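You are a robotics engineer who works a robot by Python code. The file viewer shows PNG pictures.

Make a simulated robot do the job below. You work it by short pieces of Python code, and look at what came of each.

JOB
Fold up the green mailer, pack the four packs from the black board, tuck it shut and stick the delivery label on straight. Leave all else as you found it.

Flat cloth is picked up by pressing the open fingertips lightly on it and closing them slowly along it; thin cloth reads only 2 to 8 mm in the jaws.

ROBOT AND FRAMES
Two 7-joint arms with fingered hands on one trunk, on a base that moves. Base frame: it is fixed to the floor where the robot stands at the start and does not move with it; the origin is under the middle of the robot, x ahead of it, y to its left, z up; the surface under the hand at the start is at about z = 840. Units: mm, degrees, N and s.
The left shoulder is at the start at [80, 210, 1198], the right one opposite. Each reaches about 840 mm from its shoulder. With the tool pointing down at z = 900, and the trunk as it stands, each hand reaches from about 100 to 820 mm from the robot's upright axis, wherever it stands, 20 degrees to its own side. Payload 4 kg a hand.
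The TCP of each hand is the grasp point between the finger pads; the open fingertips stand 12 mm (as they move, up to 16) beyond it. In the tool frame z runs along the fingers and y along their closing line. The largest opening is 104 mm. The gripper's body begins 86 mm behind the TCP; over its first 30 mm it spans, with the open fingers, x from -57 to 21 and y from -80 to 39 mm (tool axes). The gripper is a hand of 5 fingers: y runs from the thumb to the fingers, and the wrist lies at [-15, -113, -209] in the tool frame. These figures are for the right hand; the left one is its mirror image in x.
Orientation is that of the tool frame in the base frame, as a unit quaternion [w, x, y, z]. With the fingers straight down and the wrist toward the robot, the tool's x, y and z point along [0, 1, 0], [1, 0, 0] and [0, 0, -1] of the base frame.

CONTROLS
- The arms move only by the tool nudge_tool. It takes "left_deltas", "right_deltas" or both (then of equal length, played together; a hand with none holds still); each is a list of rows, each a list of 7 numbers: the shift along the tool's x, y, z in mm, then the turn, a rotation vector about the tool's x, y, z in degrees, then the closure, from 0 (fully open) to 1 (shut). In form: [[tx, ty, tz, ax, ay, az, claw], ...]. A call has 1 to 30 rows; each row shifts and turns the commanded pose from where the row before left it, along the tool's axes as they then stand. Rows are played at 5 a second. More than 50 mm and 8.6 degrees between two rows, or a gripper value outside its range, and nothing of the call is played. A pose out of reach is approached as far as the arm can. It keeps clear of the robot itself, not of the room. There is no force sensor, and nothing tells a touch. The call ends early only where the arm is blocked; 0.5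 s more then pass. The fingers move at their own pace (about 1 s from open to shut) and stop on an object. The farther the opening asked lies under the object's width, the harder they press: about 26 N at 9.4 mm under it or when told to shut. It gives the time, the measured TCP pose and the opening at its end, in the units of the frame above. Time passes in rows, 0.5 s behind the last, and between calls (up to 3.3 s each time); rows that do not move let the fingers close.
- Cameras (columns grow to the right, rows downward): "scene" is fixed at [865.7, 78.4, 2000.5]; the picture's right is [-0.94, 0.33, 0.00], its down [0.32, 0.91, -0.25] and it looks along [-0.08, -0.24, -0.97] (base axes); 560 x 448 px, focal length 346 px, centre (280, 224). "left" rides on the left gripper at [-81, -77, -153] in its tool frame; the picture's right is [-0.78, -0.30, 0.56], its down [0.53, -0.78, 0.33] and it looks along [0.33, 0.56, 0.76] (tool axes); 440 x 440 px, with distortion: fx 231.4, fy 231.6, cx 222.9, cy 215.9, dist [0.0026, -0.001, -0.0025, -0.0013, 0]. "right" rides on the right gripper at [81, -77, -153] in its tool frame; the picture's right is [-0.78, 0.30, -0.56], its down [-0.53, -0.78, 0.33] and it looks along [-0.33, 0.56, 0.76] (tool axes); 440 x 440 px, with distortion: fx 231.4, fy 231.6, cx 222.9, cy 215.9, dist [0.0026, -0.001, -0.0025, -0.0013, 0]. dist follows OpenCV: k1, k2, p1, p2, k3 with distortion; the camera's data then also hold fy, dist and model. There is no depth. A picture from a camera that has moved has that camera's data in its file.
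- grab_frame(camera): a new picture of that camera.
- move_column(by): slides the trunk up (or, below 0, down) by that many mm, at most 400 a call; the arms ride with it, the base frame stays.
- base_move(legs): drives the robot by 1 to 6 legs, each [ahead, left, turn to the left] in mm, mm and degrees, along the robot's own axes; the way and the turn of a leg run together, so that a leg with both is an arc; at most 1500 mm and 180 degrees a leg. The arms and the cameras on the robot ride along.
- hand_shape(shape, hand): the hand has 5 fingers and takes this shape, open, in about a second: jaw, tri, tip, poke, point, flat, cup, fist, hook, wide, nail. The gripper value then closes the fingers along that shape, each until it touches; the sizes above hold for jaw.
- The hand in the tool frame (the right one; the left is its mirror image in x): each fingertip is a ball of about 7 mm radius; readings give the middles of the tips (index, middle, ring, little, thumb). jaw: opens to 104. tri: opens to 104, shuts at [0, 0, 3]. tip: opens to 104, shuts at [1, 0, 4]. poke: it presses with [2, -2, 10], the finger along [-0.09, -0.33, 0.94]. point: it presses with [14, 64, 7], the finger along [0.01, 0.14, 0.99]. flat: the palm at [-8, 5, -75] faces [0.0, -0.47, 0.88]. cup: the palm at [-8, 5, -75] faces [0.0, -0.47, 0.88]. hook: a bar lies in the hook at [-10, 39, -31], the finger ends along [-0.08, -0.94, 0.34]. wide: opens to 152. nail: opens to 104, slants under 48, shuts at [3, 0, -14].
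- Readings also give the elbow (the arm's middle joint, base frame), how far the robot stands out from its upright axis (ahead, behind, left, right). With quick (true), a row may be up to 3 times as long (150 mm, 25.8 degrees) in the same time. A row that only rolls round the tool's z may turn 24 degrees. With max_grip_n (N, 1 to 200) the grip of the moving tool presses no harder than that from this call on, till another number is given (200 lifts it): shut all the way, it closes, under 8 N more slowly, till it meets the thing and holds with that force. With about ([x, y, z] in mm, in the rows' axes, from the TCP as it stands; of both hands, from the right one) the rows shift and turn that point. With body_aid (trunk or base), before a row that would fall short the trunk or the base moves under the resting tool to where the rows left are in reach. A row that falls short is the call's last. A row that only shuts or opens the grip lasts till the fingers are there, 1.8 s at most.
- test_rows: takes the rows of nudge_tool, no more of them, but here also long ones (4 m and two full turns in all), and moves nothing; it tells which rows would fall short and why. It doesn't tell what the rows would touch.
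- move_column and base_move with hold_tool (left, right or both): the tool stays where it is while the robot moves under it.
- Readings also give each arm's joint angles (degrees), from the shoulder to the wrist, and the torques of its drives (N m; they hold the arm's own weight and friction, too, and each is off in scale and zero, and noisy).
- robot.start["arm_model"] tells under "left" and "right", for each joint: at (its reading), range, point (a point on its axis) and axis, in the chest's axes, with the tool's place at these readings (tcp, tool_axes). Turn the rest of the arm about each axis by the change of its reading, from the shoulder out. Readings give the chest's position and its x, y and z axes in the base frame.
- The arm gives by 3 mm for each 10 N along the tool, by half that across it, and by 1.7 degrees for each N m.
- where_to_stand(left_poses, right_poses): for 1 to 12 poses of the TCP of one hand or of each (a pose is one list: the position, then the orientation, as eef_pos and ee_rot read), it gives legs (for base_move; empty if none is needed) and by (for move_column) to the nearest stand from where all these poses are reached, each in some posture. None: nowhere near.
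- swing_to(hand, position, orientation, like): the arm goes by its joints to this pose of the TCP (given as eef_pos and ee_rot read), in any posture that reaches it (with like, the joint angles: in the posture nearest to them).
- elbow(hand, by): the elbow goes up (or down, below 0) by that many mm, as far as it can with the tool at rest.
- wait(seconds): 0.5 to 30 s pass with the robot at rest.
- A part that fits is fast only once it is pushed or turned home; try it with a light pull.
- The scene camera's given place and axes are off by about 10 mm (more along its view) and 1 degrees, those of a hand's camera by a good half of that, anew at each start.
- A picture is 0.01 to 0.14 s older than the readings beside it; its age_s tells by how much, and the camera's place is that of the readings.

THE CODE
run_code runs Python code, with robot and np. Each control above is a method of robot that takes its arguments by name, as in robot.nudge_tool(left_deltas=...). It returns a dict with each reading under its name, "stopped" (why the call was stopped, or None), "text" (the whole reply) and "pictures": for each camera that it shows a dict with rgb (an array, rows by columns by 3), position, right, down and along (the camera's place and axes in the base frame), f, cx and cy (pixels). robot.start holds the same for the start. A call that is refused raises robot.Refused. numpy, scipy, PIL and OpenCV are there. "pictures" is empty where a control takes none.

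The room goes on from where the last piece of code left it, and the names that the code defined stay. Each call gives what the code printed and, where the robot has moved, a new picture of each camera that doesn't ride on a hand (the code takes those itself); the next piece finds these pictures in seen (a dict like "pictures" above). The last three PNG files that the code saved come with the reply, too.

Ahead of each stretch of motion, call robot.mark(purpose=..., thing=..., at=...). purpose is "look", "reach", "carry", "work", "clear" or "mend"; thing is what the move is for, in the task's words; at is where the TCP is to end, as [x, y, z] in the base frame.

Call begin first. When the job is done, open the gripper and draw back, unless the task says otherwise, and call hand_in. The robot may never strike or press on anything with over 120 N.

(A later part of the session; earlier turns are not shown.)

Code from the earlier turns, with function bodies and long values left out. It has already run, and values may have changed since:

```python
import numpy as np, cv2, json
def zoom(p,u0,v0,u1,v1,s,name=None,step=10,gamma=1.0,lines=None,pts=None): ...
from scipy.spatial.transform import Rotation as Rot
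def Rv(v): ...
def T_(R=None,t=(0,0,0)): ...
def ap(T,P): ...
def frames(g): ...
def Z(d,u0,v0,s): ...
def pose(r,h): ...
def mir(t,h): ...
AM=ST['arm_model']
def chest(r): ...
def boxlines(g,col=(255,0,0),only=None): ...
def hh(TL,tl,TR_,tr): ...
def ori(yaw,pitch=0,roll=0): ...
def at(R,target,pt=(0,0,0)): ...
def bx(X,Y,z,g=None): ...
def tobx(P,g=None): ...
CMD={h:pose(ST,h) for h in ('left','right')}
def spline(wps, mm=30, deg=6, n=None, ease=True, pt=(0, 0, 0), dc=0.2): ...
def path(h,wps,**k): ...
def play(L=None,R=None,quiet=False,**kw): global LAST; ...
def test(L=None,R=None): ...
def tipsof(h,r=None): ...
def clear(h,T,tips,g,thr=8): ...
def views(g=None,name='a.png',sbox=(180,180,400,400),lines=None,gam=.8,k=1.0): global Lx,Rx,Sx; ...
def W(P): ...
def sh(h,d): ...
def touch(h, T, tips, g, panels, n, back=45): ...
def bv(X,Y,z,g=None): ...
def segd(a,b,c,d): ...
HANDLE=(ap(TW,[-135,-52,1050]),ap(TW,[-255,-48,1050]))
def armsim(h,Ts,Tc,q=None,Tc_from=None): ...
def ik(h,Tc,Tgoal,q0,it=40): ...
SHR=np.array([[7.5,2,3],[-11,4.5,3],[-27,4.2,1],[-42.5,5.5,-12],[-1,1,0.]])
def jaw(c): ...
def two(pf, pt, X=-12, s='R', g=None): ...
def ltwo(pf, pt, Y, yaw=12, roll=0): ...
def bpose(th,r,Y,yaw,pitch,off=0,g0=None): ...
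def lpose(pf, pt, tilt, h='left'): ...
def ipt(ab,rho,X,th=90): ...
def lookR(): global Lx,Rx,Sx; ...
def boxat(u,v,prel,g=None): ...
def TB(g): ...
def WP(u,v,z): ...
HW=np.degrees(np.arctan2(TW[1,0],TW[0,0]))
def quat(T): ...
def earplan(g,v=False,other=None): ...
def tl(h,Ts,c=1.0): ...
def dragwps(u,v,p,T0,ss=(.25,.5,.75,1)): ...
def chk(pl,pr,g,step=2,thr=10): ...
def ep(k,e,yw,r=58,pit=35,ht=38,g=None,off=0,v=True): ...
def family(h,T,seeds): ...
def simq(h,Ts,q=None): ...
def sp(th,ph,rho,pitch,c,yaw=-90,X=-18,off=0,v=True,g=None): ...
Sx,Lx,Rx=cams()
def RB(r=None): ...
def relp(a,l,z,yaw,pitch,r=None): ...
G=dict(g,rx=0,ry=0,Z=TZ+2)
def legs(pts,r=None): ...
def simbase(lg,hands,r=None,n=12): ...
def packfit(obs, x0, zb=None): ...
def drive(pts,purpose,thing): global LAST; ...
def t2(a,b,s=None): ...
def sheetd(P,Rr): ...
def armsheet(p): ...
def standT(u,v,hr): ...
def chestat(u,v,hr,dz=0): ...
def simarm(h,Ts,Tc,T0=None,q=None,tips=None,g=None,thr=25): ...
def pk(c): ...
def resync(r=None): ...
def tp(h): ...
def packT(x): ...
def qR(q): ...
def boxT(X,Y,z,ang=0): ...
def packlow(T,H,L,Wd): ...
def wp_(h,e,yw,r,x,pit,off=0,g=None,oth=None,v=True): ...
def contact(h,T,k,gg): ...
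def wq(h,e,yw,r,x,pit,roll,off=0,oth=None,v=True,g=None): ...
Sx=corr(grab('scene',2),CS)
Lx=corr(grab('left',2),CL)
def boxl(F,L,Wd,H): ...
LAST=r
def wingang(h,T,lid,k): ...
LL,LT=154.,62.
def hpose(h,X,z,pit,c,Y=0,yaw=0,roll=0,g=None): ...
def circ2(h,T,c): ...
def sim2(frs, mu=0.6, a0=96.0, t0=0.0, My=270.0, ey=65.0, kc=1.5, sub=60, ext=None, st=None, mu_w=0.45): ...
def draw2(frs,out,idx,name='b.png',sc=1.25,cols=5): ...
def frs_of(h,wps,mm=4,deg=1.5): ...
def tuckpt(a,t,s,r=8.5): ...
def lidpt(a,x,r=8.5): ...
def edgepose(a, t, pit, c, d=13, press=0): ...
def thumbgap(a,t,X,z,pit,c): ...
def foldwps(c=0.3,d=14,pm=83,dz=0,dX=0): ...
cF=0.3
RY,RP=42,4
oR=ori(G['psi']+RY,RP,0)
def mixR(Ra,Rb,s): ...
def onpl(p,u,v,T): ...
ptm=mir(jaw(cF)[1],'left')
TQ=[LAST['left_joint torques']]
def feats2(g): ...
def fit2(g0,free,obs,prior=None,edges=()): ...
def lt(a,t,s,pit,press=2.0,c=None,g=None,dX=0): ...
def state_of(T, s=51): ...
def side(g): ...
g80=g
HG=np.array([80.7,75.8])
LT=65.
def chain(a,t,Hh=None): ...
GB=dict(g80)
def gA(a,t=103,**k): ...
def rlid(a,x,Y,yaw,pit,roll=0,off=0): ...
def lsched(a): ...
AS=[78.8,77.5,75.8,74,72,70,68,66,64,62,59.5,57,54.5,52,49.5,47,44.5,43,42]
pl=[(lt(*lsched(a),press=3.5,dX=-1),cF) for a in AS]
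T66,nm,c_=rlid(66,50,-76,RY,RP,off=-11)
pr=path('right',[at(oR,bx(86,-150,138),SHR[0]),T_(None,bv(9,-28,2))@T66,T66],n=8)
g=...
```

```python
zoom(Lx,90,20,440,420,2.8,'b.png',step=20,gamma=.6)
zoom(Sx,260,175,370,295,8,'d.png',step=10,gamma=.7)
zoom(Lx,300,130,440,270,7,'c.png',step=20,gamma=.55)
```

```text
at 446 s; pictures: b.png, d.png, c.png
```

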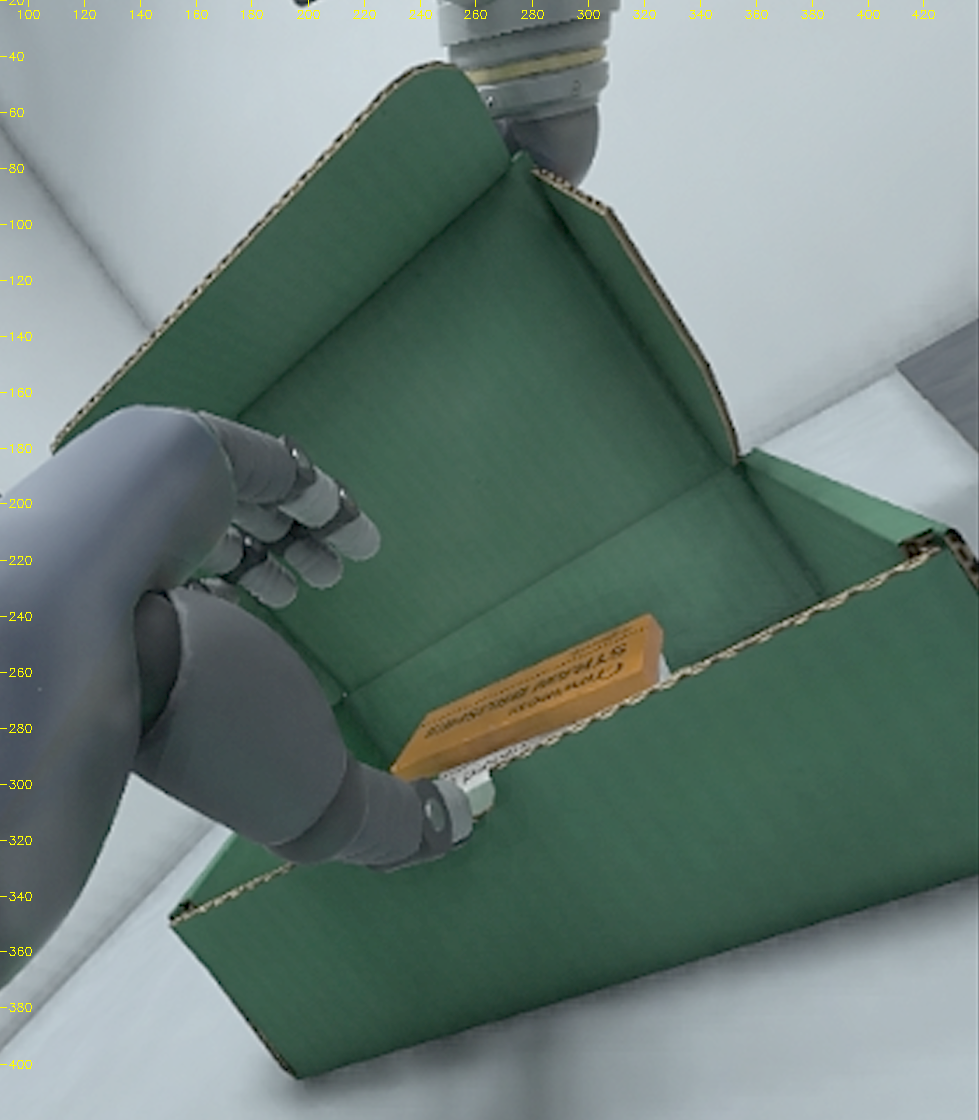

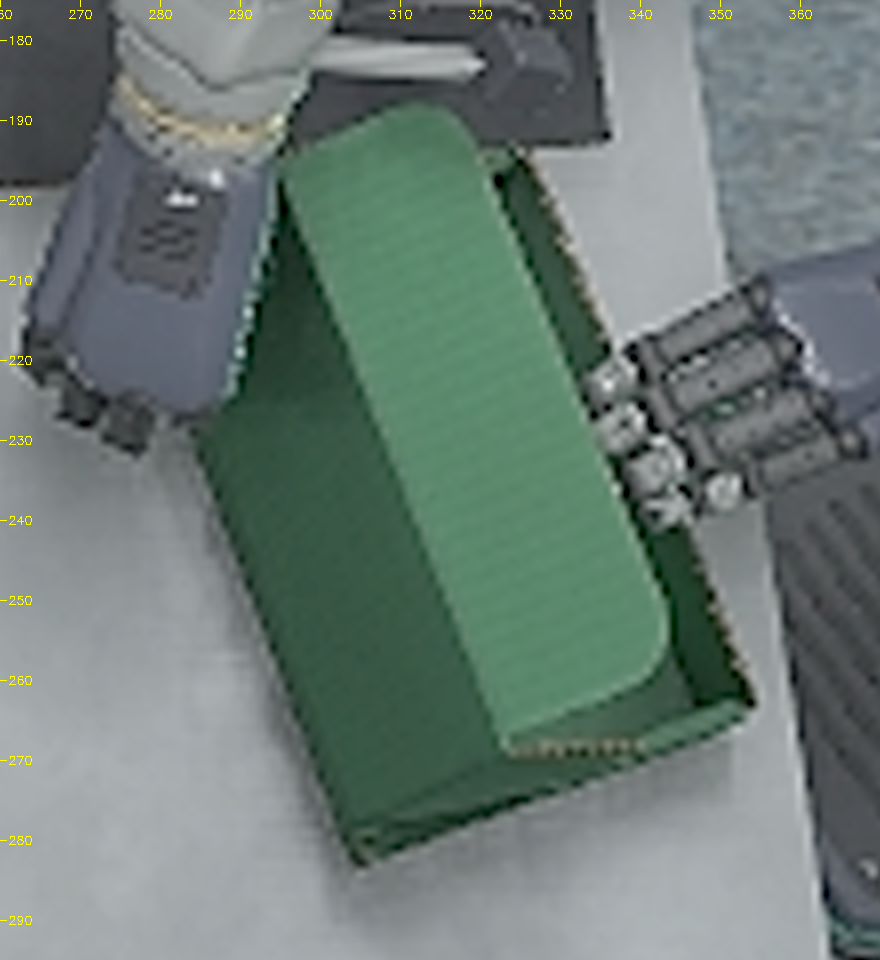

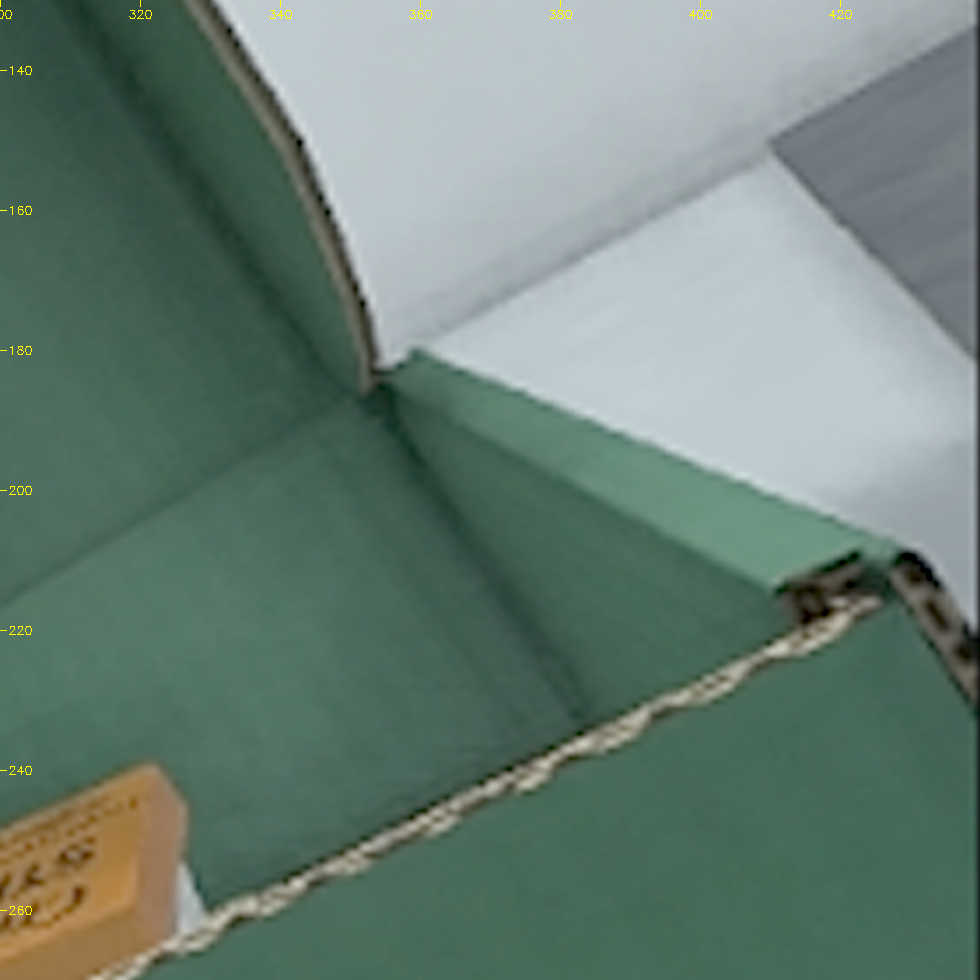

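```python
g=fit2(gA(68,60,WL=70,WR=90,X=665.,Y=-90.,psi=4.),['X','Y','psi','B','lid','tuck','WL','WR','F'],
 [(Sx,Z(dict(ftR=(523,152),ftL=(755,705),lfL=(507,748),lfR=(280,175),w1L=(642,748),lrL=(355,850)),260,175,8)),
  (Lx,Z(dict(w1R=(606,208),w0R=(708,365),lfR=(520,153),ftL=(172,920),cFL=(297,1078),ftR=(938,550),nR=(492,770),lrR=(737,463)),90,20,2.8))],
 edges=[(Lx,'tuck','Lt',(90+100/2.8,20+387/2.8)),(Lx,'tuck','Lt',(90+350/2.8,20+128/2.8)),(Lx,'tuck',None,(90+245/2.8,20+412/2.8)),(Lx,'lid',None,(90+350/2.8,20+695/2.8))],prior=dict(B=3,F=3,X=100,Y=100))
g46=g
def side(g):
    F=frames(g);o={k:tobx(ap(F[p],[x,0,0]),g)[[0,2]].round(1).tolist() for k,p,x in (('H','lid',0),('E','tuck',0),('tip','tuck',g['Lt']),('Ftop','F',g['Hf']))};print(o,'alpha',round(180-g['B']-g['lid']+g['ry'],1))
    print([ap(np.linalg.inv(F['tuck']),P).round(1).tolist() for P,_,_ in tp('left')[:4]])
side(g);print(W([g['X'],g['Y'],840]).round(),g['psi']-HW)
print(clear('right',pose(LAST,'right'),tipsof('right'),g,25),clear('left',pose(LAST,'left'),tipsof('left'),g,25))
print([W(ap(frames(g)['base'],[a*80,b*121,0])).round().tolist() for a in(-1,1) for b in (-1,1)])
zoom(Lx,90,20,440,420,2.8,'b.png',step=20,gamma=.6,lines=boxlines(g))
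zoom(Sx,290,245,365,295,13,'d.png',step=10,gamma=.6,lines=boxlines(g,only=['WL','lid']))
zoom(Sx,290,245,365,295,13,'c.png',step=10,gamma=.6)
```

```text
X=673.7(1.4) Y=-85.4(0.5) psi=0.8(0.3) B=88.2(1.2) lid=17.8(1.5) tuck=53.1(1.2) WL=77.5(1.3) WR=84.3(1.0) F=88.1(1.2) rms 1.64 {'lfR': [-1.3, -2.9], 'lrL': [-0.1, -2.7], 'lrR': [-6.5, 0.5]}
{'H': [82.4, 75.8], 'E': [39.9, 223.9], 'tip': [-20.8, 247.0], 'Ftop': [-82.4, 72.6]} alpha 74.0
[[47.2, -2.5, 103.2], [47.6, 15.2, 103.9], [50.9, 31.8, 101.8], [65.2, 45.7, 98.5]]
[ 144. -450.  840.] 14.926410026788323
{'lid': ('ta', -1.6), 'tuck': ('fl', 3.6), 'WR': ('fl', 3.9)} {'F': ('tc', 3.9)}
[[98.0, -588.0, 842.0], [35.0, -354.0, 842.0], [252.0, -546.0, 842.0], [190.0, -312.0, 842.0]]
at 446 s; pictures: b.png, d.png, c.png
```

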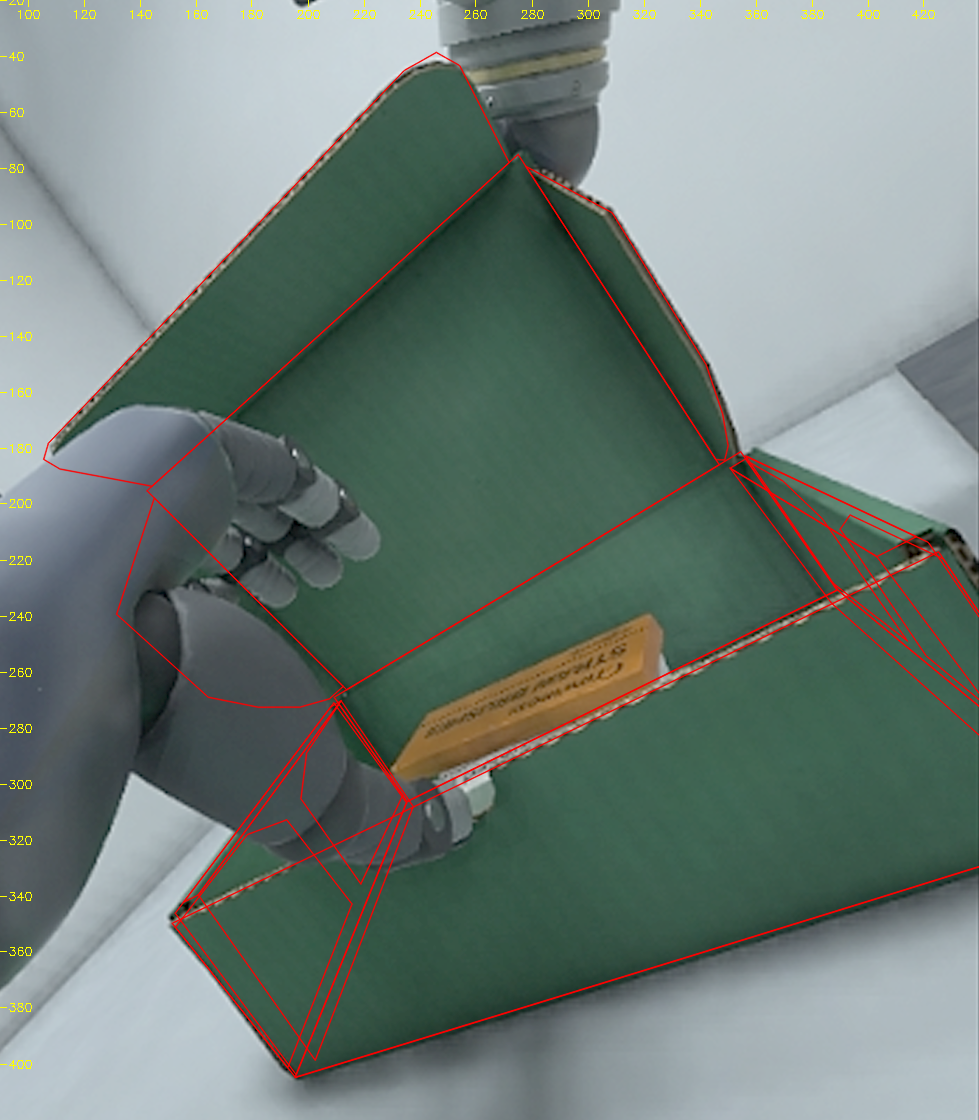

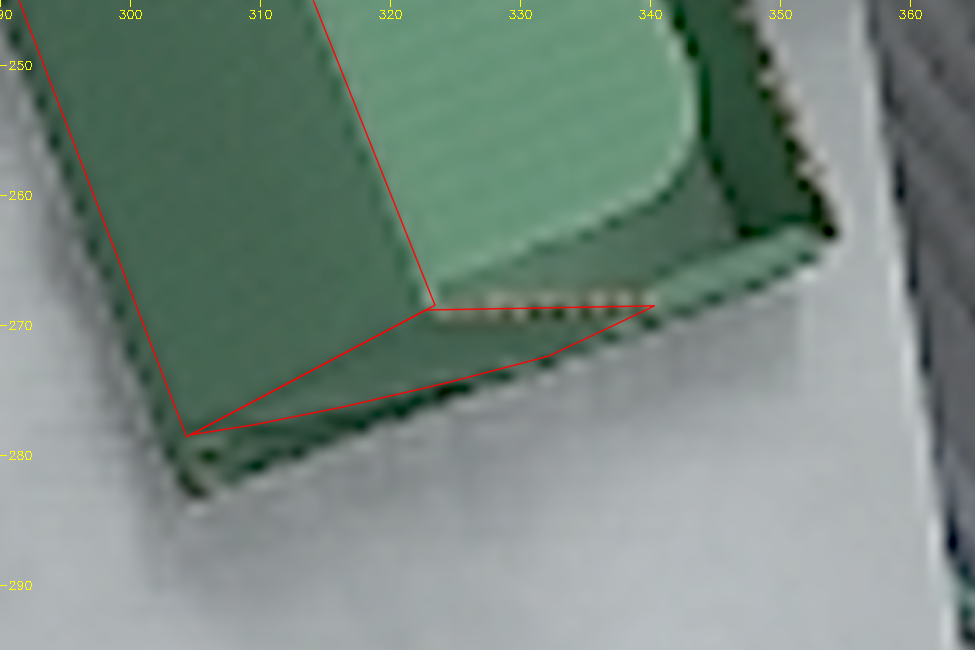

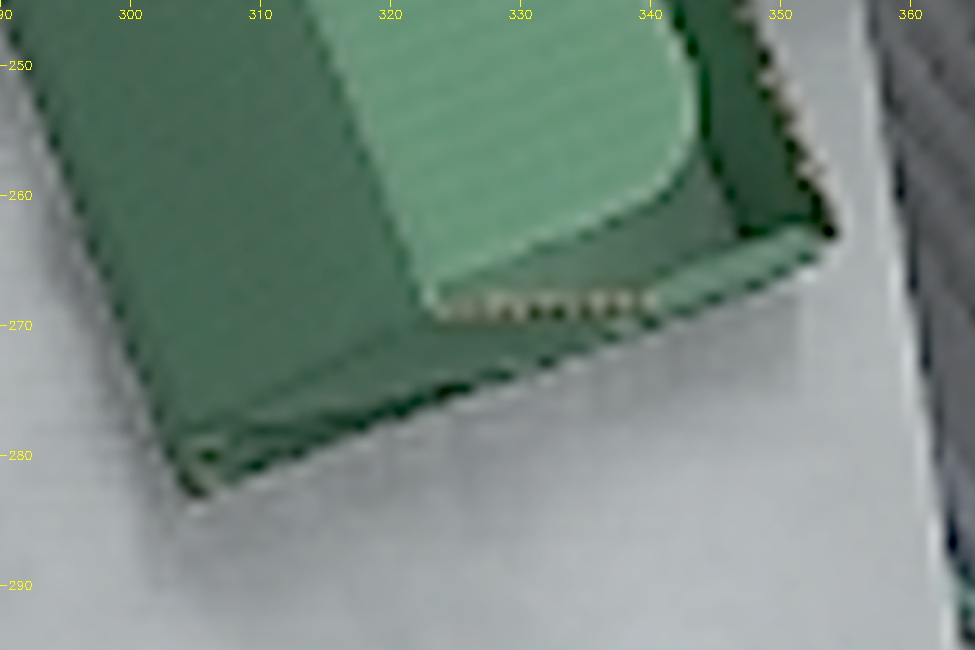

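```python
Gold=G;G=dict(g46);G.update(Lt=65.,WL=77,WR=85,F=87.5,B=88.)
GB=dict(G);HG=np.array([82.,75.8]);Tc=chest(LAST)
print(tobx(Tc[:3,3]).round(), [tobx(ap(Tc,AM[h]['point'][1])).round() for h in ('left','right')])
def rt(a,t,s,pit,yaw,Y,c,press=3.,roll=0):
    X,z=tuckpt(a,t,s,8.5-press);return hpose('right',X,z,pit,c,Y=Y,yaw=yaw,roll=roll)
rg=np.array(AM['right']['range'])
for c in (0.3,1.0):
 for yaw in (0,12,25):
  for Y in (-10,30):
    Ts=[sh('right',bv(20,-10,60)),hpose('right',60,290,30,c,Y=-60,yaw=30)]+[rt(a,t,s,p,yaw,Y,c) for a,t,s,p in [(80,55,48,50),(65,85,48,48),(45,100,46,46),(30,103,44,44),(15,104,42,42)]]
    q=np.array(LAST['right_joint angles'],float);T0=CMD['right'];lim=99;em=0;ws=999
    for T in Ts:
        for Ti,_ in spline([(T0,0),(T,0)],mm=20,deg=5,ease=False):
            q,e,p=ik('right',Tc,Ti,q);em=max(em,e);ws=min(ws,armsheet(p))
        T0=T;lim=min(lim,np.minimum(q-rg[:,0],rg[:,1]-q).min())
    print(c,yaw,Y,'lim',round(lim),'e',round(em),'sheet',ws,q.round().astype(int).tolist(),W(p[3]).round(),clear('right',T,jaw(c),gA(15,104),8))
```

```text
[-469.   99.  357.] [array([-437.,  321.,  358.]), array([-350.,  -90.,  357.])]
0.3 0 -10 lim 1 e 0 sheet 43 [31, -63, -21, 125, -20, 14, -1] [-446. -615. 1076.] {'F': ('f0c', 2.4), 'tuck': ('f1c', -4.0)}
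0.3 0 30 lim 9 e 0 sheet 43 [6, -50, -30, 122, -113, -32, 97] [-391. -722. 1016.] {'F': ('f0c', 2.4), 'tuck': ('f0c', -4.0)}
0.3 12 -10 lim 1 e 0 sheet 43 [-16, -56, -2, 127, 67, 19, -64] [-359. -805. 1044.] {'F': ('f0c', -0.3), 'tuck': ('f2c', -5.9)}
0.3 12 30 lim 4 e 0 sheet 43 [12, -56, -17, 125, 6, 8, -21] [-419. -701. 1044.] {'F': ('f0c', -0.3), 'tuck': ('f2c', -5.9)}
0.3 25 -10 lim 5 e 0 sheet 43 [59, -50, -2, 126, 81, -68, -101] [-376. -498. 1019.] {'F': ('f0c', -3.8), 'tuck': ('f2c', -7.0)}
0.3 25 30 lim 4 e 0 sheet 43 [42, -55, -7, 127, 85, -47, -104] [-419. -564. 1040.] {'F': ('f0c', -3.8), 'tuck': ('f2c', -7.0)}
1.0 0 -10 lim 3 e 0 sheet 43 [37, -60, -26, 129, -58, 7, 34] [-436. -590. 1061.] {'F': ('tc', -7.0), 'lid': ('f1b', 5.4), 'tuck': ('f1b', -4.5)}
1.0 0 30 lim 8 e 0 sheet 43 [12, -46, -33, 125, -99, -27, 80] [-388. -697. 1001.] {'F': ('tc', -7.0), 'lid': ('f1b', 5.4), 'tuck': ('f1b', -4.5)}
1.0 12 -10 lim 1 e 0 sheet 43 [7, -51, -7, 131, 53, -2, -59] [-401. -712. 1023.] {'F': ('tc', -6.7), 'lid': ('f2b', 3.9), 'tuck': ('f2c', -5.9)}
1.0 12 30 lim 3 e 0 sheet 43 [17, -51, -21, 129, -7, -2, -10] [-410. -678. 1022.] {'F': ('tc', -6.7), 'lid': ('f2b', 3.9), 'tuck': ('f2c', -5.9)}
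1.0 25 -10 lim 3 e 0 sheet 43 [54, -47, -8, 130, 75, -60, -92] [-380. -524. 1008.] {'F': ('tc', -5.2), 'lid': ('f3b', -2.3), 'tuck': ('f2b', -8.0)}
1.0 25 30 lim 3 e 0 sheet 43 [35, -49, -13, 130, 73, -38, -90] [-410. -597. 1017.] {'F': ('tc', -5.2), 'lid': ('f3b', -2.3), 'tuck': ('f2b', -8.0)}
at 446 s; pictures: none, as the robot has not moved
```

```python
def gA(a,t=103,**k):
    g=dict(GB);g.update(lid=180-GB['B']-a,tuck=t,WL=90,WR=87);g.update(k);return g
def rside(a,t,phi,s=22,Yf=-84,wang=98,dXv=0,dzv=60,c=None):
    g=gA(a,t,WR=wang);X,z=tuckpt(a,t,s);Pf=np.array([X,Yf,z])
    Xt,zt=X-dXv,z-dzv;d=np.array([Xt,zt])-HG;E,Tp,d1,d2=chain(a,t);x=d@d1;r=-d@np.array([d1[1],-d1[0]])
    Yt=-(112.5-r*np.tan(np.radians(wang-90))+8.5);Pt=np.array([Xt,Yt,zt]);v=Pf-Pt;L=np.linalg.norm(v)
    cc=(59-np.sqrt(L*L-37)/2)/52 if c is None else c;J=jaw(cc);u=J[0]-J[4]
    y=v/L;z0=np.array([0,y[2],-y[1]]);z0/=np.linalg.norm(z0);z1=np.cross(z0,y);z1*=np.sign(z1[0]);zz=np.cos(np.radians(phi))*z0+np.sin(np.radians(phi))*z1
    R=np.c_[np.cross(y,zz),y,zz];R=R@Rot.align_vectors([[0,1,0]],[u/np.linalg.norm(u)])[0].as_matrix()
    return at(Rv([0,0,G['psi']])@R,bx(*Pt),J[4]),float(cc),(round(x),round(r))
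for phi in (25,40,55,70):
    print('phi',phi);Ts=[sh('right',bv(14,-45,15))]
    for a,t,s in ((74,53,24),(60,56,20),(44,60,15)):
        T,c,xr=rside(a,t,phi,s,dXv=np.interp(a,[44,74],[-6,4]));Ts.append(T);print('  ',a,round(c,2),xr,clear('right',T,jaw(c),gA(a,t,WR=98),8))
    Ts.insert(1,T_(None,bv(0,-35,15))@Ts[1])
    simarm('right',Ts,Tc,g=None if 0 else gA(74,53),thr=-20)
```

```text
phi 25
   74 0.48 (119, 34) {'tuck': ('f0c', -1.8), 'WR': ('tc', 0.1), 'sheet': ('wr', 13.3)}
   60 0.49 (120, 41) {'lid': ('f1c', 5.6), 'tuck': ('f0c', -1.6), 'WR': ('tc', 0.0), 'sheet': ('wr', -9.7)}
   44 0.49 (123, 48) {'lid': ('f1c', -0.7), 'tuck': ('f1c', -2.7), 'WR': ('tc', 0.0), 'sheet': ('wr', -36.7)}
     r [50, 47, -29, 86, 58, -98, -42] e 0 elb [  15. -718.  979.] arm-sheet 44 {}
     r [65, 28, -12, 86, 112, -99, -69] e 0 elb [ -77. -706.  923.] arm-sheet -11 {'sheet': ('wr', -7.9)}
     r [63, 23, -14, 90, 110, -95, -71] e 0 elb [ -95. -688.  913.] arm-sheet -1 {'sheet': ('wr', 13.3)}
     r [65, 17, -13, 91, 112, -102, -76] e 0 elb [-119. -674.  905.] arm-sheet -13 {'sheet': ('wr', -9.7)}
     r [67, 12, -12, 88, 113, -109, -84] e 0 elb [-139. -660.  900.] arm-sheet -40 {'sheet': ('wr', -36.7)}
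phi 40
   74 0.48 (119, 34) {'tuck': ('f0c', -1.8), 'WR': ('tc', 0.1), 'sheet': ('wr', 16.8)}
   60 0.49 (120, 41) {'tuck': ('f0c', -1.6), 'WR': ('tc', 0.0), 'sheet': ('wr', -8.6)}
   44 0.49 (123, 48) {'lid': ('f1c', 2.0), 'tuck': ('f0c', -1.4), 'WR': ('tc', 0.0), 'sheet': ('wr', -23.3)}
     r [50, 47, -29, 86, 58, -98, -42] e 0 elb [  15. -718.  979.] arm-sheet 44 {}
     r [68, 18, -12, 97, 109, -90, -76] e 0 elb [-119. -678.  906.] arm-sheet -8 {'sheet': ('wr', -4.4)}
     r [66, 12, -14, 101, 107, -87, -79] e 0 elb [-140. -658.  900.] arm-sheet 3 {'sheet': ('wr', 16.8)}
     r [69, 7, -12, 100, 110, -95, -85] e 0 elb [-162. -640.  897.] arm-sheet -12 {'sheet': ('wr', -8.6)}
     r [71, 2, -10, 96, 112, -103, -93] e 0 elb [-179. -624.  897.] arm-sheet -27 {'sheet': ('wr', -23.3)}
phi 55
   74 0.48 (119, 34) {'tuck': ('f0c', -1.8), 'WR': ('tc', 0.1), 'sheet': ('wr', 32.6)}
   60 0.49 (120, 41) {'tuck': ('f0c', -1.6), 'WR': ('tc', 0.0), 'sheet': ('wr', 22.7)}
   44 0.49 (123, 48) {'lid': ('f1c', 5.1), 'tuck': ('f0c', -1.4), 'WR': ('tc', 0.0), 'sheet': ('wr', 22.3)}
     r [50, 47, -29, 86, 58, -98, -42] e 0 elb [  15. -718.  979.] arm-sheet 44 {}
     r [71, 7, -12, 106, 107, -81, -86] e 0 elb [-162. -641.  897.] arm-sheet 6 {'sheet': ('wr', 9.1)}
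     r [68, 1, -14, 109, 105, -78, -90] e 0 elb [-186. -620.  897.] arm-sheet 17 {'sheet': ('wr', 32.6)}
     r [71, -5, -12, 107, 110, -87, -97] e 0 elb [-206. -599.  900.] arm-sheet 20 {'sheet': ('wr', 22.7)}
     r [73, -8, -9, 101, 114, -97, -105] e 0 elb [-217. -583.  903.] arm-sheet 18 {'sheet': ('wr', 22.3)}
phi 70
   74 0.48 (119, 34) {'tuck': ('f0b', -2.7), 'WR': ('tc', 0.1)}
   60 0.49 (120, 41) {'tuck': ('f0c', -1.6), 'WR': ('tc', 0.0)}
   44 0.49 (123, 48) {'tuck': ('f0c', -1.4), 'WR': ('tc', 0.0)}
     r [50, 47, -29, 86, 58, -98, -42] e 0 elb [  15. -718.  979.] arm-sheet 44 {}
     r [72, -5, -14, 113, 108, -71, -101] e 0 elb [-207. -598.  900.] arm-sheet 41 {}
     r [69, -12, -16, 114, 107, -69, -107] e 0 elb [-233. -578.  907.] arm-sheet 52 {}
     r [72, -16, -12, 111, 113, -80, -113] e 0 elb [-247. -556.  915.] arm-sheet 61 {}
     r [74, -19, -9, 103, 117, -91, -121] e 0 elb [-252. -545.  920.] arm-sheet 60 {}
at 446 s; pictures: none, as the robot has not moved
```

```python
MY=np.diag([1,-1,1.]);MX=np.diag([-1,1,1.])
def mirT(T):
    R=Rv([0,0,-G['psi']])@T[:3,:3];p=tobx(T[:3,3]);return T_(Rv([0,0,G['psi']])@MY@R@MX,bx(p[0],-p[1],p[2]))
AX=WP(-339,-473,0)[:2]
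def armrep(h,Ts,q=None,T0=None,Tc_=None):
    q=np.array(LAST[h+'_joint angles'] if q is None else q,float);T0=CMD[h] if T0 is None else T0;rg=np.array(AM[h]['range']);o=dict(lim=99,e=0,sheet=999,axis=999,handle=999,q6=999)
    for T in Ts:
        for Ti,_ in spline([(T0,0),(T,0)],mm=20,deg=5,ease=False):
            q,e,p=ik(h,Tc if Tc_ is None else Tc_,Ti,q);o['e']=max(o['e'],e);o['sheet']=min(o['sheet'],armsheet(p));o['lim']=min(o['lim'],np.minimum(q-rg[:,0],rg[:,1]-q).min())
            o['axis']=min(o['axis'],np.linalg.norm(p[3][:2]-AX));o['handle']=min(o['handle'],segd(p[3],p[5],*HANDLE)-55,segd(p[1],p[3],*HANDLE)-60);o['q6']=min(o['q6'],abs(q[5]))
        T0=T
    return {k:round(float(v)) for k,v in o.items()},q.round().astype(int).tolist(),W(p[3]).round().tolist()
for phi in (40,55,70,85):
    Ts=[sh('left',bv(-15,60,25))];cl=[]
    for a,t,s in ((74,53,24),(60,56,20),(44,60,15)):
        T,c,xr=rside(a,t,phi,s,dXv=np.interp(a,[44,74],[-6,4]));T=mirT(T);Ts.append(T);cl.append(clear('left',T,jaw(c),gA(a,t,WL=98),5))
    Ts.insert(1,T_(None,bv(0,35,15))@Ts[1]);print(phi,armrep('left',Ts),cl)
def rwing(a,yaw,pit,roll,x=105,r=44,wang=98,off=0,t=56):
    g=gA(a,t,WR=wang);F=frames(g)['WR'];n=F[:3,2]
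    T=at(ori(G['psi']+yaw,pit,roll),ap(F,[r,x,-9]),SHR[0]);T,k,nm,s=touch('right',T,SHR,g,['WR'],n,back=50)
    return T_(None,-n*off)@T,nm,contact('right',T,'WR',g)[:2].astype(int).tolist(),clear('right',T,SHR,g,6)
for yaw in (20,35,50):
  for pit in (25,40):
    for roll in (0,15,30):
        o=[rwing(a,yaw,pit,roll) for a in (74,44)];Ts=[sh('right',bv(10,-60,15)),T_(None,bv(0,-35,0))@o[0][0],o[0][0],o[1][0]]
        print(yaw,pit,roll,[(x[1],x[2],{k:v[1] for k,v in x[3].items() if k!='WR'}) for x in o],armrep('right',Ts))
```

```text
40 ({'lim': 30, 'e': 0, 'sheet': 318, 'axis': 199, 'handle': 75, 'q6': 13}, [-45, 0, 29, 97, 108, -55, -111], [-379.0, -257.0, 898.0]) [{'tuck': ('f0c', -1.8), 'WL': ('tc', 0.1)}, {'tuck': ('f0c', -1.6), 'WL': ('tc', 0.0)}, {'lid': ('f1c', 2.0), 'tuck': ('f0c', -1.4), 'WL': ('tc', 0.0)}]
55 ({'lim': 25, 'e': 0, 'sheet': 318, 'axis': 187, 'handle': 104, 'q6': 6}, [-72, -10, 42, 100, 138, -35, -147], [-418.0, -215.0, 905.0]) [{'tuck': ('f0c', -1.8), 'WL': ('tc', 0.1)}, {'tuck': ('f0c', -1.6), 'WL': ('tc', 0.0)}, {'tuck': ('f0c', -1.4), 'WL': ('tc', 0.0)}]
70 ({'lim': 0, 'e': 17, 'sheet': 318, 'axis': 202, 'handle': 135, 'q6': 4}, [-103, -19, 50, 97, -157, -36, 145], [-403.0, -150.0, 919.0]) [{'tuck': ('f0b', -2.7), 'WL': ('tc', 0.1)}, {'tuck': ('f0c', -1.6), 'WL': ('tc', 0.0)}, {'tuck': ('f0c', -1.4), 'WL': ('tc', 0.0)}]
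85 ({'lim': 1, 'e': 0, 'sheet': 318, 'axis': 202, 'handle': 167, 'q6': 17}, [-63, -8, 13, 91, -163, -46, 133], [-414.0, -220.0, 904.0]) [{'tuck': ('f0b', -6.8), 'WL': ('tc', 0.1)}, {'tuck': ('f0c', -1.6), 'WL': ('tc', 0.0)}, {'tuck': ('f0c', -1.4), 'WL': ('tc', 0.0)}]
20 25 0 [('f0b', [29, 139], {'tuck': 5.7}), ('f0a', [6, 134], {'lid': 4.7})] ({'lim': 15, 'e': 0, 'sheet': 43, 'axis': 198, 'handle': 508, 'q6': 87}, [70, -2, -19, 130, 49, -87, -43], [-197.0, -611.0, 898.0])
20 25 15 [('f0b', [30, 122], {}), ('f0b', [24, 113], {})] ({'lim': 15, 'e': 0, 'sheet': 43, 'axis': 218, 'handle': 515, 'q6': 91}, [71, 2, -17, 124, 57, -91, -32], [-182.0, -624.0, 897.0])
20 25 30 [('f0c', [44, 105], {}), ('f0c', [44, 105], {})] ({'lim': 15, 'e': 0, 'sheet': 43, 'axis': 231, 'handle': 519, 'q6': 92}, [71, 4, -14, 117, 65, -94, -24], [-172.0, -633.0, 897.0])
20 40 0 [('f0b', [37, 125], {}), ('f0a', [14, 142], {})] ({'lim': 15, 'e': 0, 'sheet': 43, 'axis': 132, 'handle': 469, 'q6': 75}, [74, -15, -13, 127, 67, -78, -63], [-240.0, -560.0, 912.0])
20 40 15 [('f0c', [44, 105], {}), ('f0c', [44, 105], {})] ({'lim': 15, 'e': 0, 'sheet': 43, 'axis': 148, 'handle': 480, 'q6': 77}, [74, -12, -12, 123, 70, -80, -50], [-228.0, -572.0, 907.0])
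20 40 30 [('f0c', [44, 105], {}), ('f0c', [44, 105], {})] ({'lim': 15, 'e': 0, 'sheet': 36, 'axis': 162, 'handle': 488, 'q6': 79}, [74, -9, -10, 118, 74, -83, -38], [-219.0, -581.0, 904.0])
35 25 0 [('f0b', [30, 139], {}), ('f0a', [7, 134], {'lid': 5.0})] ({'lim': 15, 'e': 0, 'sheet': 43, 'axis': 251, 'handle': 524, 'q6': 95}, [72, 8, -18, 121, 62, -96, -50], [-159.0, -647.0, 897.0])
35 25 15 [('f0b', [30, 122], {}), ('f0b', [24, 113], {'lid': 5.1})] ({'lim': 15, 'e': 0, 'sheet': 43, 'axis': 272, 'handle': 529, 'q6': 97}, [70, 12, -17, 114, 68, -99, -38], [-143.0, -661.0, 900.0])
35 25 30 [('f0c', [44, 105], {}), ('f0c', [44, 105], {'sheet': 30.5})] ({'lim': 13, 'e': 0, 'sheet': 20, 'axis': 285, 'handle': 531, 'q6': 97}, [69, 15, -15, 106, 73, -102, -29], [-132.0, -670.0, 902.0])
35 40 0 [('f0b', [37, 125], {}), ('f0b', [28, 119], {})] ({'lim': 15, 'e': 0, 'sheet': 34, 'axis': 199, 'handle': 507, 'q6': 86}, [74, -2, -13, 117, 75, -91, -64], [-194.0, -609.0, 898.0])
35 40 15 [('f0c', [44, 105], {}), ('f0c', [44, 105], {'sheet': 32.9})] ({'lim': 15, 'e': 0, 'sheet': 18, 'axis': 215, 'handle': 513, 'q6': 88}, [73, 1, -13, 113, 78, -92, -51], [-183.0, -621.0, 897.0])
35 40 30 [('f0c', [44, 105], {'sheet': 33.1}), ('f0c', [44, 105], {'sheet': 10.0})] ({'lim': 15, 'e': 0, 'sheet': 1, 'axis': 227, 'handle': 517, 'q6': 89}, [72, 4, -12, 107, 80, -94, -39], [-174.0, -629.0, 896.0])
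50 25 0 [('f0b', [32, 134], {}), ('f0a', [8, 135], {'lid': 5.6})] ({'lim': 11, 'e': 0, 'sheet': 36, 'axis': 298, 'handle': 533, 'q6': 97}, [70, 17, -18, 110, 72, -104, -56], [-124.0, -680.0, 905.0])
50 25 15 [('f0b', [31, 122], {}), ('f0b', [24, 113], {'lid': 3.8})] ({'lim': 8, 'e': 0, 'sheet': 20, 'axis': 319, 'handle': 534, 'q6': 97}, [68, 21, -18, 102, 76, -107, -45], [-106.0, -692.0, 911.0])
50 25 30 [('f0b', [27, 119], {}), ('f0b', [23, 109], {'sheet': 24.0})] ({'lim': 6, 'e': 0, 'sheet': 7, 'axis': 334, 'handle': 534, 'q6': 97}, [66, 24, -17, 94, 80, -109, -35], [-93.0, -698.0, 916.0])
50 40 0 [('f0b', [38, 126], {}), ('f0b', [28, 119], {'sheet': 9.2})] ({'lim': 15, 'e': 0, 'sheet': 6, 'axis': 260, 'handle': 526, 'q6': 95}, [72, 10, -14, 106, 83, -100, -66], [-152.0, -653.0, 898.0])
50 40 15 [('f0b', [33, 124], {'sheet': 33.8}), ('f0b', [25, 116], {'sheet': -0.5})] ({'lim': 14, 'e': 0, 'sheet': -4, 'axis': 274, 'handle': 529, 'q6': 96}, [71, 13, -14, 101, 84, -101, -53], [-141.0, -663.0, 900.0])
50 40 30 [('f0c', [44, 105], {'sheet': 20.3}), ('f0c', [44, 105], {'sheet': -13.0})] ({'lim': 12, 'e': 0, 'sheet': -16, 'axis': 285, 'handle': 531, 'q6': 97}, [70, 15, -14, 95, 86, -103, -41], [-132.0, -669.0, 902.0])
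at 446 s; pictures: none, as the robot has not moved
```

```python
def lside(a,t,yaw,pit,roll,c,s,wang=98,press=0):
    g=gA(a,t,WL=wang);J=mir(jaw(c),'left');R=ori(G['psi']+yaw,pit,roll);X,z=tuckpt(a,t,s,8.5-press)
    T=at(R,bx(X,90,z),J[0]);F=frames(g)['WL'];q=ap(np.linalg.inv(F),ap(T,J[4]));dY=(q[2]+8.5)/(F[:3,2]@bv(0,-1,0))
    T=T_(None,bv(0,dY,0))@T;q=ap(np.linalg.inv(F),ap(T,J[4]))
    return T,(round(-q[1]),round(q[0])),round(tobx(ap(T,J[0]))[1]),{k:v for k,v in clear('left',T,jaw(c),g,4).items()}
for c in (0.45,0.55):
 for yaw in (-15,0):
  for roll in (20,30):
    o=[lside(a,t,yaw,pit,roll,c,s) for a,t,pit,s in ((74,53,68,16),(48,58,78,11))]
    Ts=[sh('left',bv(-20,50,30)),T_(None,bv(-10,30,15))@o[0][0],o[0][0],o[1][0]]
    print(c,yaw,roll,[x[1:] for x in o],armrep('left',Ts))
```

```text
0.45 -15 20 [((119, 43), 79, {'tuck': ('f0c', -1.8), 'WL': ('tc', -1.5)}), ((126, 53), 80, {'tuck': ('f0c', -1.5), 'WL': ('tc', -1.5)})] ({'lim': 12, 'e': 0, 'sheet': 317, 'axis': 201, 'handle': 167, 'q6': 10}, [-49, -10, 2, 104, -152, -22, 128], [-429.0, -226.0, 906.0])
0.45 -15 30 [((123, 38), 70, {'tuck': ('f0a', -2.5), 'WL': ('tc', -1.5)}), ((128, 46), 70, {'tuck': ('f0c', -1.5), 'WL': ('tc', -1.5)})] ({'lim': 6, 'e': 0, 'sheet': 317, 'axis': 201, 'handle': 167, 'q6': 6}, [-53, -10, 7, 106, -158, -16, 126], [-426.0, -224.0, 906.0])
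0.45 0 20 [((121, 51), 84, {'tuck': ('f0c', -1.8), 'WL': ('tc', -1.9)}), ((131, 59), 82, {'tuck': ('f0c', -1.5), 'WL': ('tc', 0.1)})] ({'lim': 35, 'e': 0, 'sheet': 317, 'axis': 201, 'handle': 168, 'q6': 35}, [-48, -6, -12, 101, -121, -41, 89], [-407.0, -231.0, 901.0])
0.45 0 30 [((126, 49), 75, {'tuck': ('f0a', -2.5), 'WL': ('tc', -1.9)}), ((136, 55), 72, {'tuck': ('f0c', -1.5), 'WL': ('tc', 2.1)})] ({'lim': 35, 'e': 0, 'sheet': 317, 'axis': 201, 'handle': 167, 'q6': 34}, [-47, -6, -11, 103, -119, -35, 76], [-408.0, -231.0, 902.0])
0.55 -15 20 [((127, 37), 84, {'tuck': ('f0c', -1.8), 'WL': ('tc', -1.5)}), ((132, 45), 85, {'tuck': ('f0c', -1.5), 'WL': ('tc', -1.5)})] ({'lim': 12, 'e': 0, 'sheet': 317, 'axis': 201, 'handle': 167, 'q6': 10}, [-50, -10, 3, 105, -152, -21, 128], [-429.0, -226.0, 906.0])
0.55 -15 30 [((131, 34), 76, {'tuck': ('f0c', -1.8), 'WL': ('tc', -1.5)}), ((134, 40), 77, {'tuck': ('f0c', -1.5), 'WL': ('tc', -1.5)})] ({'lim': 5, 'e': 0, 'sheet': 317, 'axis': 201, 'handle': 167, 'q6': 5}, [-54, -10, 8, 107, -159, -15, 127], [-426.0, -223.0, 906.0])
0.55 0 20 [((129, 44), 88, {'tuck': ('f0c', -1.8), 'WL': ('tc', -1.5)}), ((137, 51), 86, {'tuck': ('f0c', -1.5), 'WL': ('tc', 1.8)})] ({'lim': 35, 'e': 0, 'sheet': 317, 'axis': 201, 'handle': 168, 'q6': 34}, [-47, -6, -11, 102, -121, -40, 88], [-408.0, -231.0, 902.0])
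0.55 0 30 [((133, 43), 80, {'tuck': ('f0c', -1.8), 'WL': ('tc', -1.4)}), ((141, 47), 78, {'tuck': ('f0c', -1.5), 'WL': ('tc', 3.7)})] ({'lim': 34, 'e': 0, 'sheet': 317, 'axis': 201, 'handle': 167, 'q6': 33}, [-47, -6, -11, 104, -118, -34, 76], [-410.0, -231.0, 902.0])
at 446 s; pictures: none, as the robot has not moved
```

```python
cW=0.42
LS=[lside(a,t,-4,pit,20,cW,s,wang=w) for a,t,pit,s,w in ((75,53,71,13,99),(62,55,77,10,99),(48,57,84,7,98))]
for x in LS: print(x[1:])
LA=T_(None,bv(-3,36,16))@LS[0][0]
RS=[rwing(a,27,24,28,x=88,r=44,wang=99) for a in (75,62,48)]
for x in RS: print(x[1:])
RA=T_(None,bv(0,-30,3))@RS[0][0]
Rl=CMD['left'][:3,:3];Rr_=CMD['right'][:3,:3]
wl=[(sh('left',bv(-14,10,14)),cF),(T_(mixR(Rl,LA[:3,:3],.6),tobx(LA[:3,3])*0+bx(-85,95,205)),cF+.06),(T_(None,bv(-45,0,14))@LA,cW),(LA,cW)]
wr=[sh('right',bv(14,-22,6)),at(mixR(Rr_,RA[:3,:3],.4),bx(62,-140,135),SHR[0]),RA]
pl=path('left',wl,mm=24,deg=6);pr=path('right',wr,n=len(pl))
print([round(c,2) for T,c in pl])
chk(pl,pr,gA(76,53,WL=77,WR=84),step=1,thr=14)
print(armrep('left',[w[0] for w in wl]+[x[0] for x in LS]));print(armrep('right',wr+[x[0] for x in RS]))
print(tl('left',[w[0] for w in wl]+[x[0] for x in LS],cW)[:200]);print(tl('right',wr+[x[0] for x in RS])[:200])
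```

```text
((113, 44), 81, {'tuck': ('f0a', -5.8), 'WL': ('tb', -2.4)})
((116, 48), 80, {'tuck': ('f0c', -1.6), 'WL': ('tc', -1.5)})
((120, 51), 81, {'tuck': ('f0c', -1.5), 'WL': ('tc', -1.5)})
('f0c', [44, 88], {'WR': ('f0c', 0.0)})
('f0c', [44, 88], {'WR': ('f0c', 0.0)})
('f0c', [44, 88], {'WR': ('f0c', 0.0)})
[0.3, 0.3, 0.32, 0.33, 0.34, 0.35, 0.36, 0.38, 0.4, 0.42, 0.42, 0.42, 0.42]
0 {'F': ('tc', 12.7)} {'lid': ('ta', -0.0), 'tuck': ('fl', 8.1), 'WR': ('fl', 6.0)} ('f0a', 'cam', 122)
1 {} {'lid': ('ta', 7.4), 'WR': ('ta', 10.1)} ('f0a', 'cam', 139)
2 {} {'lid': ('tb', 11.6), 'WR': ('ta', 11.8)} ('f0a', 'cam', 158)
3 {} {'lid': ('f0c', 9.5), 'WR': ('f0c', 11.2)} ('f0a', 'cam', 181)
4 {} {'lid': ('f0c', 13.3), 'WR': ('f0c', 11.7)} ('f0a', 'cam', 205)
5 {} {} ('f0a', 'cam', 225)
6 {} {} ('f0a', 'cam', 239)
7 {} {} ('f0a', 'cam', 253)
8 {} {} ('f0a', 'cam', 268)
9 {} {} ('cam', 'cam', 272)
10 {'tuck': ('f0c', 13.2)} {} ('cam', 'cam', 267)
11 {'tuck': ('f0c', 13.5)} {} ('cam', 'cam', 264)
12 {'tuck': ('f0c', 12.8)} {} ('f0b', 'f0b', 264)
({'lim': 21, 'e': 0, 'sheet': 312, 'axis': 198, 'handle': 167, 'q6': 22}, [-46, -7, -6, 97, -143, -37, 113], [-412.0, -232.0, 902.0])
({'lim': 16, 'e': 0, 'sheet': 37, 'axis': 267, 'handle': 528, 'q6': 94}, [69, 11, -16, 110, 67, -95, -27], [-146.0, -657.0, 899.0])
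every row is in reach
left fingertips at the last pose, as now bent (base frame): [[645.0, -6.0, 1043.0], [645.0, 10.0, 1049.0], [642.0, 25.0, 1056.0], [630.0, 39.0, 1062.0], [636.0, 30.0, 963.0]]
every row is in reach
right fingertips at the last pose, as now bent (base frame): [[669.0, -199.0, 951.0], [674.0, -213.0, 942.0], [682.0, -226.0, 938.0], [688.0, -246.0, 943.0], [666.0, -208.0, 948.
at 446 s; pictures: scene
```

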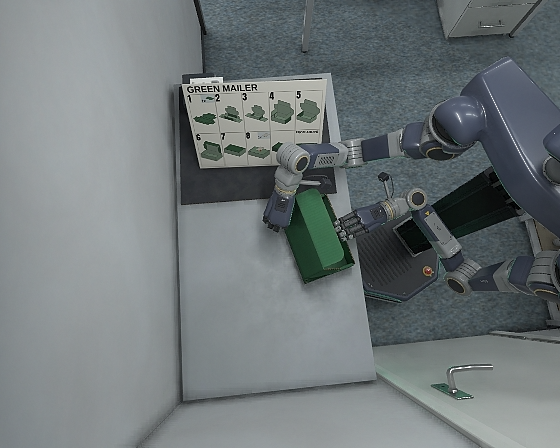

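```python
LS[0]=lside(75,53,-4,68,20,cW,12,wang=99);LA=T_(None,bv(-3,36,17))@LS[0][0]
wl=[(sh('left',bv(-14,10,14)),cF),(T_(mixR(Rl,LA[:3,:3],.6),bx(-85,95,207)),cF),(T_(None,bv(-45,0,16))@LA,cF),(LA,cF)]
wr=[sh('right',bv(19,-22,6)),at(mixR(Rr_,RA[:3,:3],.4),bx(66,-146,135),SHR[0]),RA]
pl=path('left',wl,mm=24,deg=6);pl=[(T,cF if i<3 else .36 if i==3 else cW) for i,(T,c) in enumerate(pl)]
pr=path('right',wr,n=len(pl))
chk(pl,pr,gA(78,53,WL=77,WR=84),step=1,thr=10)
robot.mark(purpose='mend',thing='lid wings of the green mailer (the left one caught on its wall)',at=LA[:3,3].tolist())
play(pl,pr)
views(gA(75,53,WL=77,WR=84),sbox=(230,160,400,320))
```

```text
0 {} {'lid': ('ta', -1.4), 'tuck': ('fl', 4.5), 'WR': ('fl', 2.4)} ('f0a', 'cam', 121)
1 {} {'lid': ('ta', 9.1)} ('f0a', 'cam', 139)
2 {} {} ('f0a', 'cam', 159)
3 {} {} ('f0a', 'cam', 184)
4 {} {} ('f0a', 'cam', 210)
5 {} {} ('f0a', 'cam', 231)
6 {} {} ('f0a', 'cam', 243)
7 {} {} ('f0a', 'cam', 256)
8 {} {} ('cam', 'cam', 269)
9 {} {} ('cam', 'cam', 268)
10 {} {} ('cam', 'cam', 261)
11 {} {} ('cam', 'cam', 257)
12 {} {} ('cam', 'cam', 257)
left tcp [687.3, 51.6, 1064.6] err [ 0.7  1.6 -0.4] [0.1 0.2 0.2] gap 60.4 q [-40, 4, -6, 112, -68, -27, 39] elbW [-360. -250.  896.]
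right tcp [693.6, -235.8, 991.9] err [0.6 1.4 1.6] [ 0.1 -0.1 -0.1] gap 0.1 q [64, 23, -11, 105, 70, -98, -21] elbW [ -94. -687.  912.]
at 449 s; pictures: scene, a.png, s.png
```

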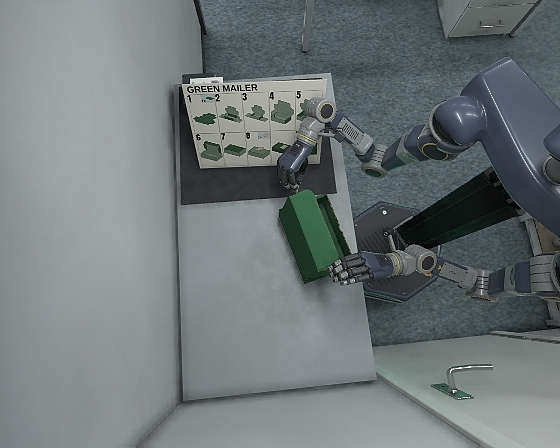

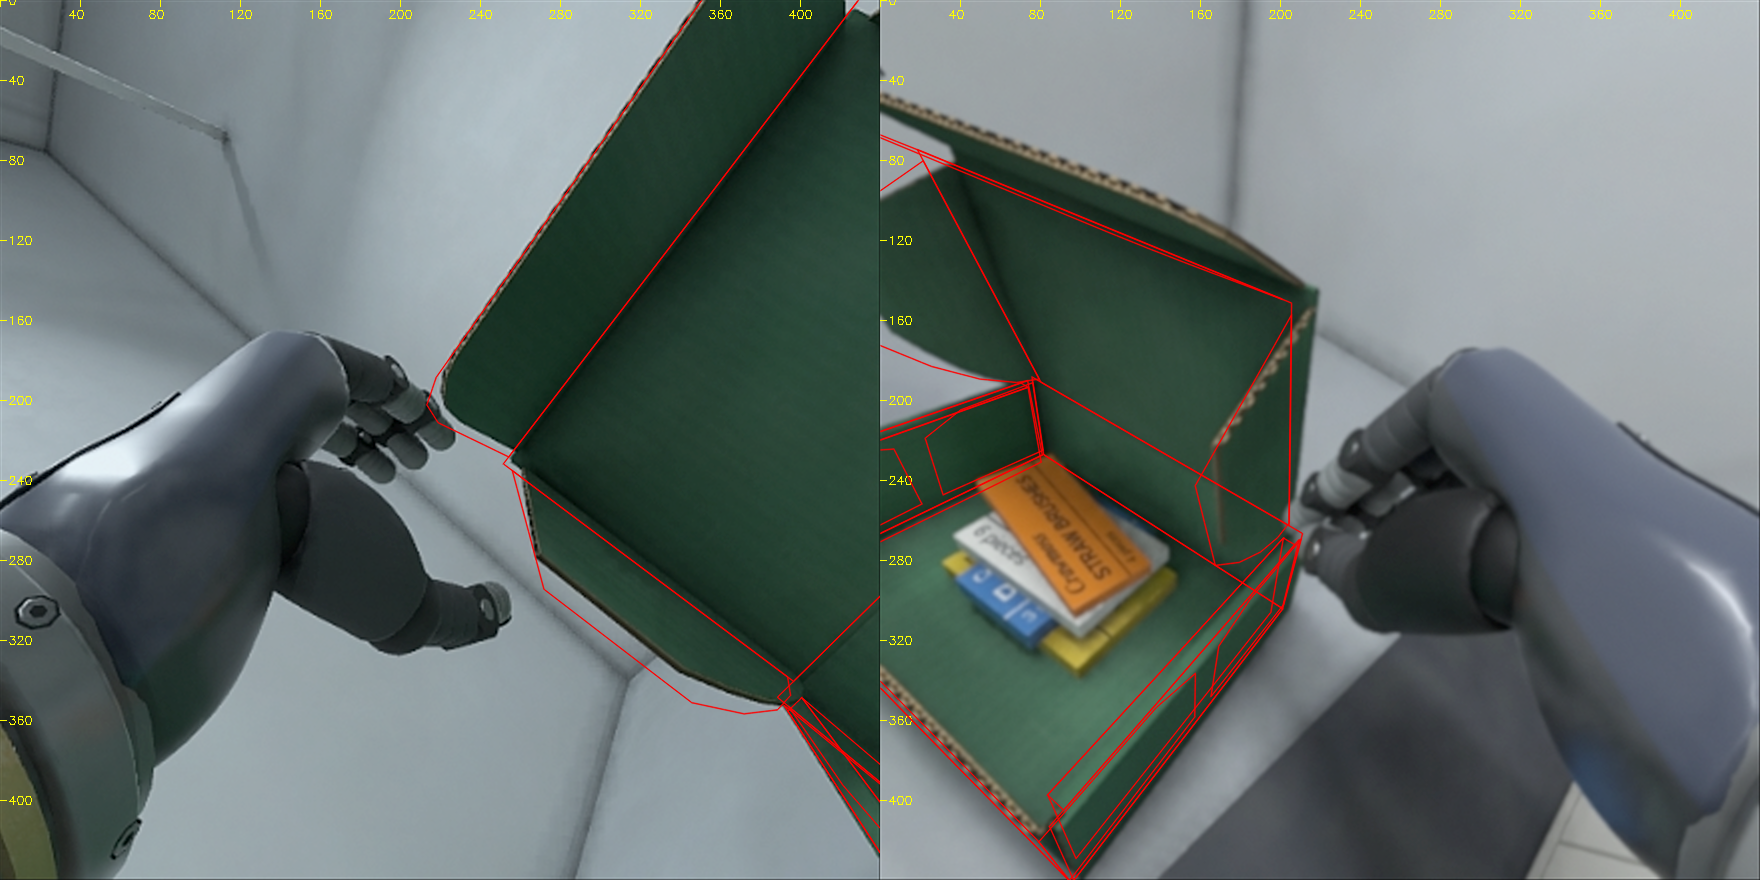

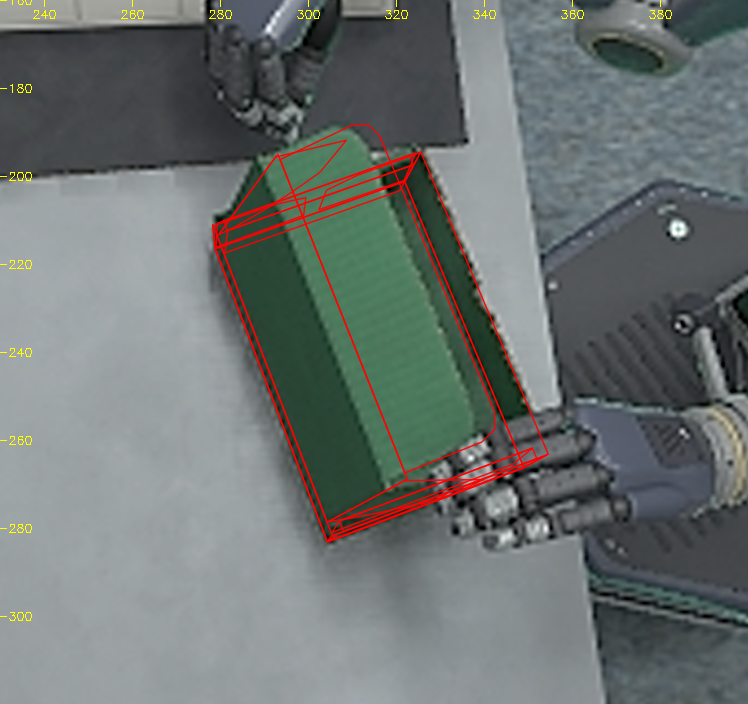

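```python
zoom(Rx,0,20,250,440,2.6,'b.png',step=20,gamma=.6)
zoom(Lx,200,140,440,440,3.6,'c.png',step=20,gamma=.55)
zoom(Sx,260,175,370,295,8,'d.png',step=10,gamma=.7)
```

```text
at 449 s; pictures: b.png, c.png, d.png
```

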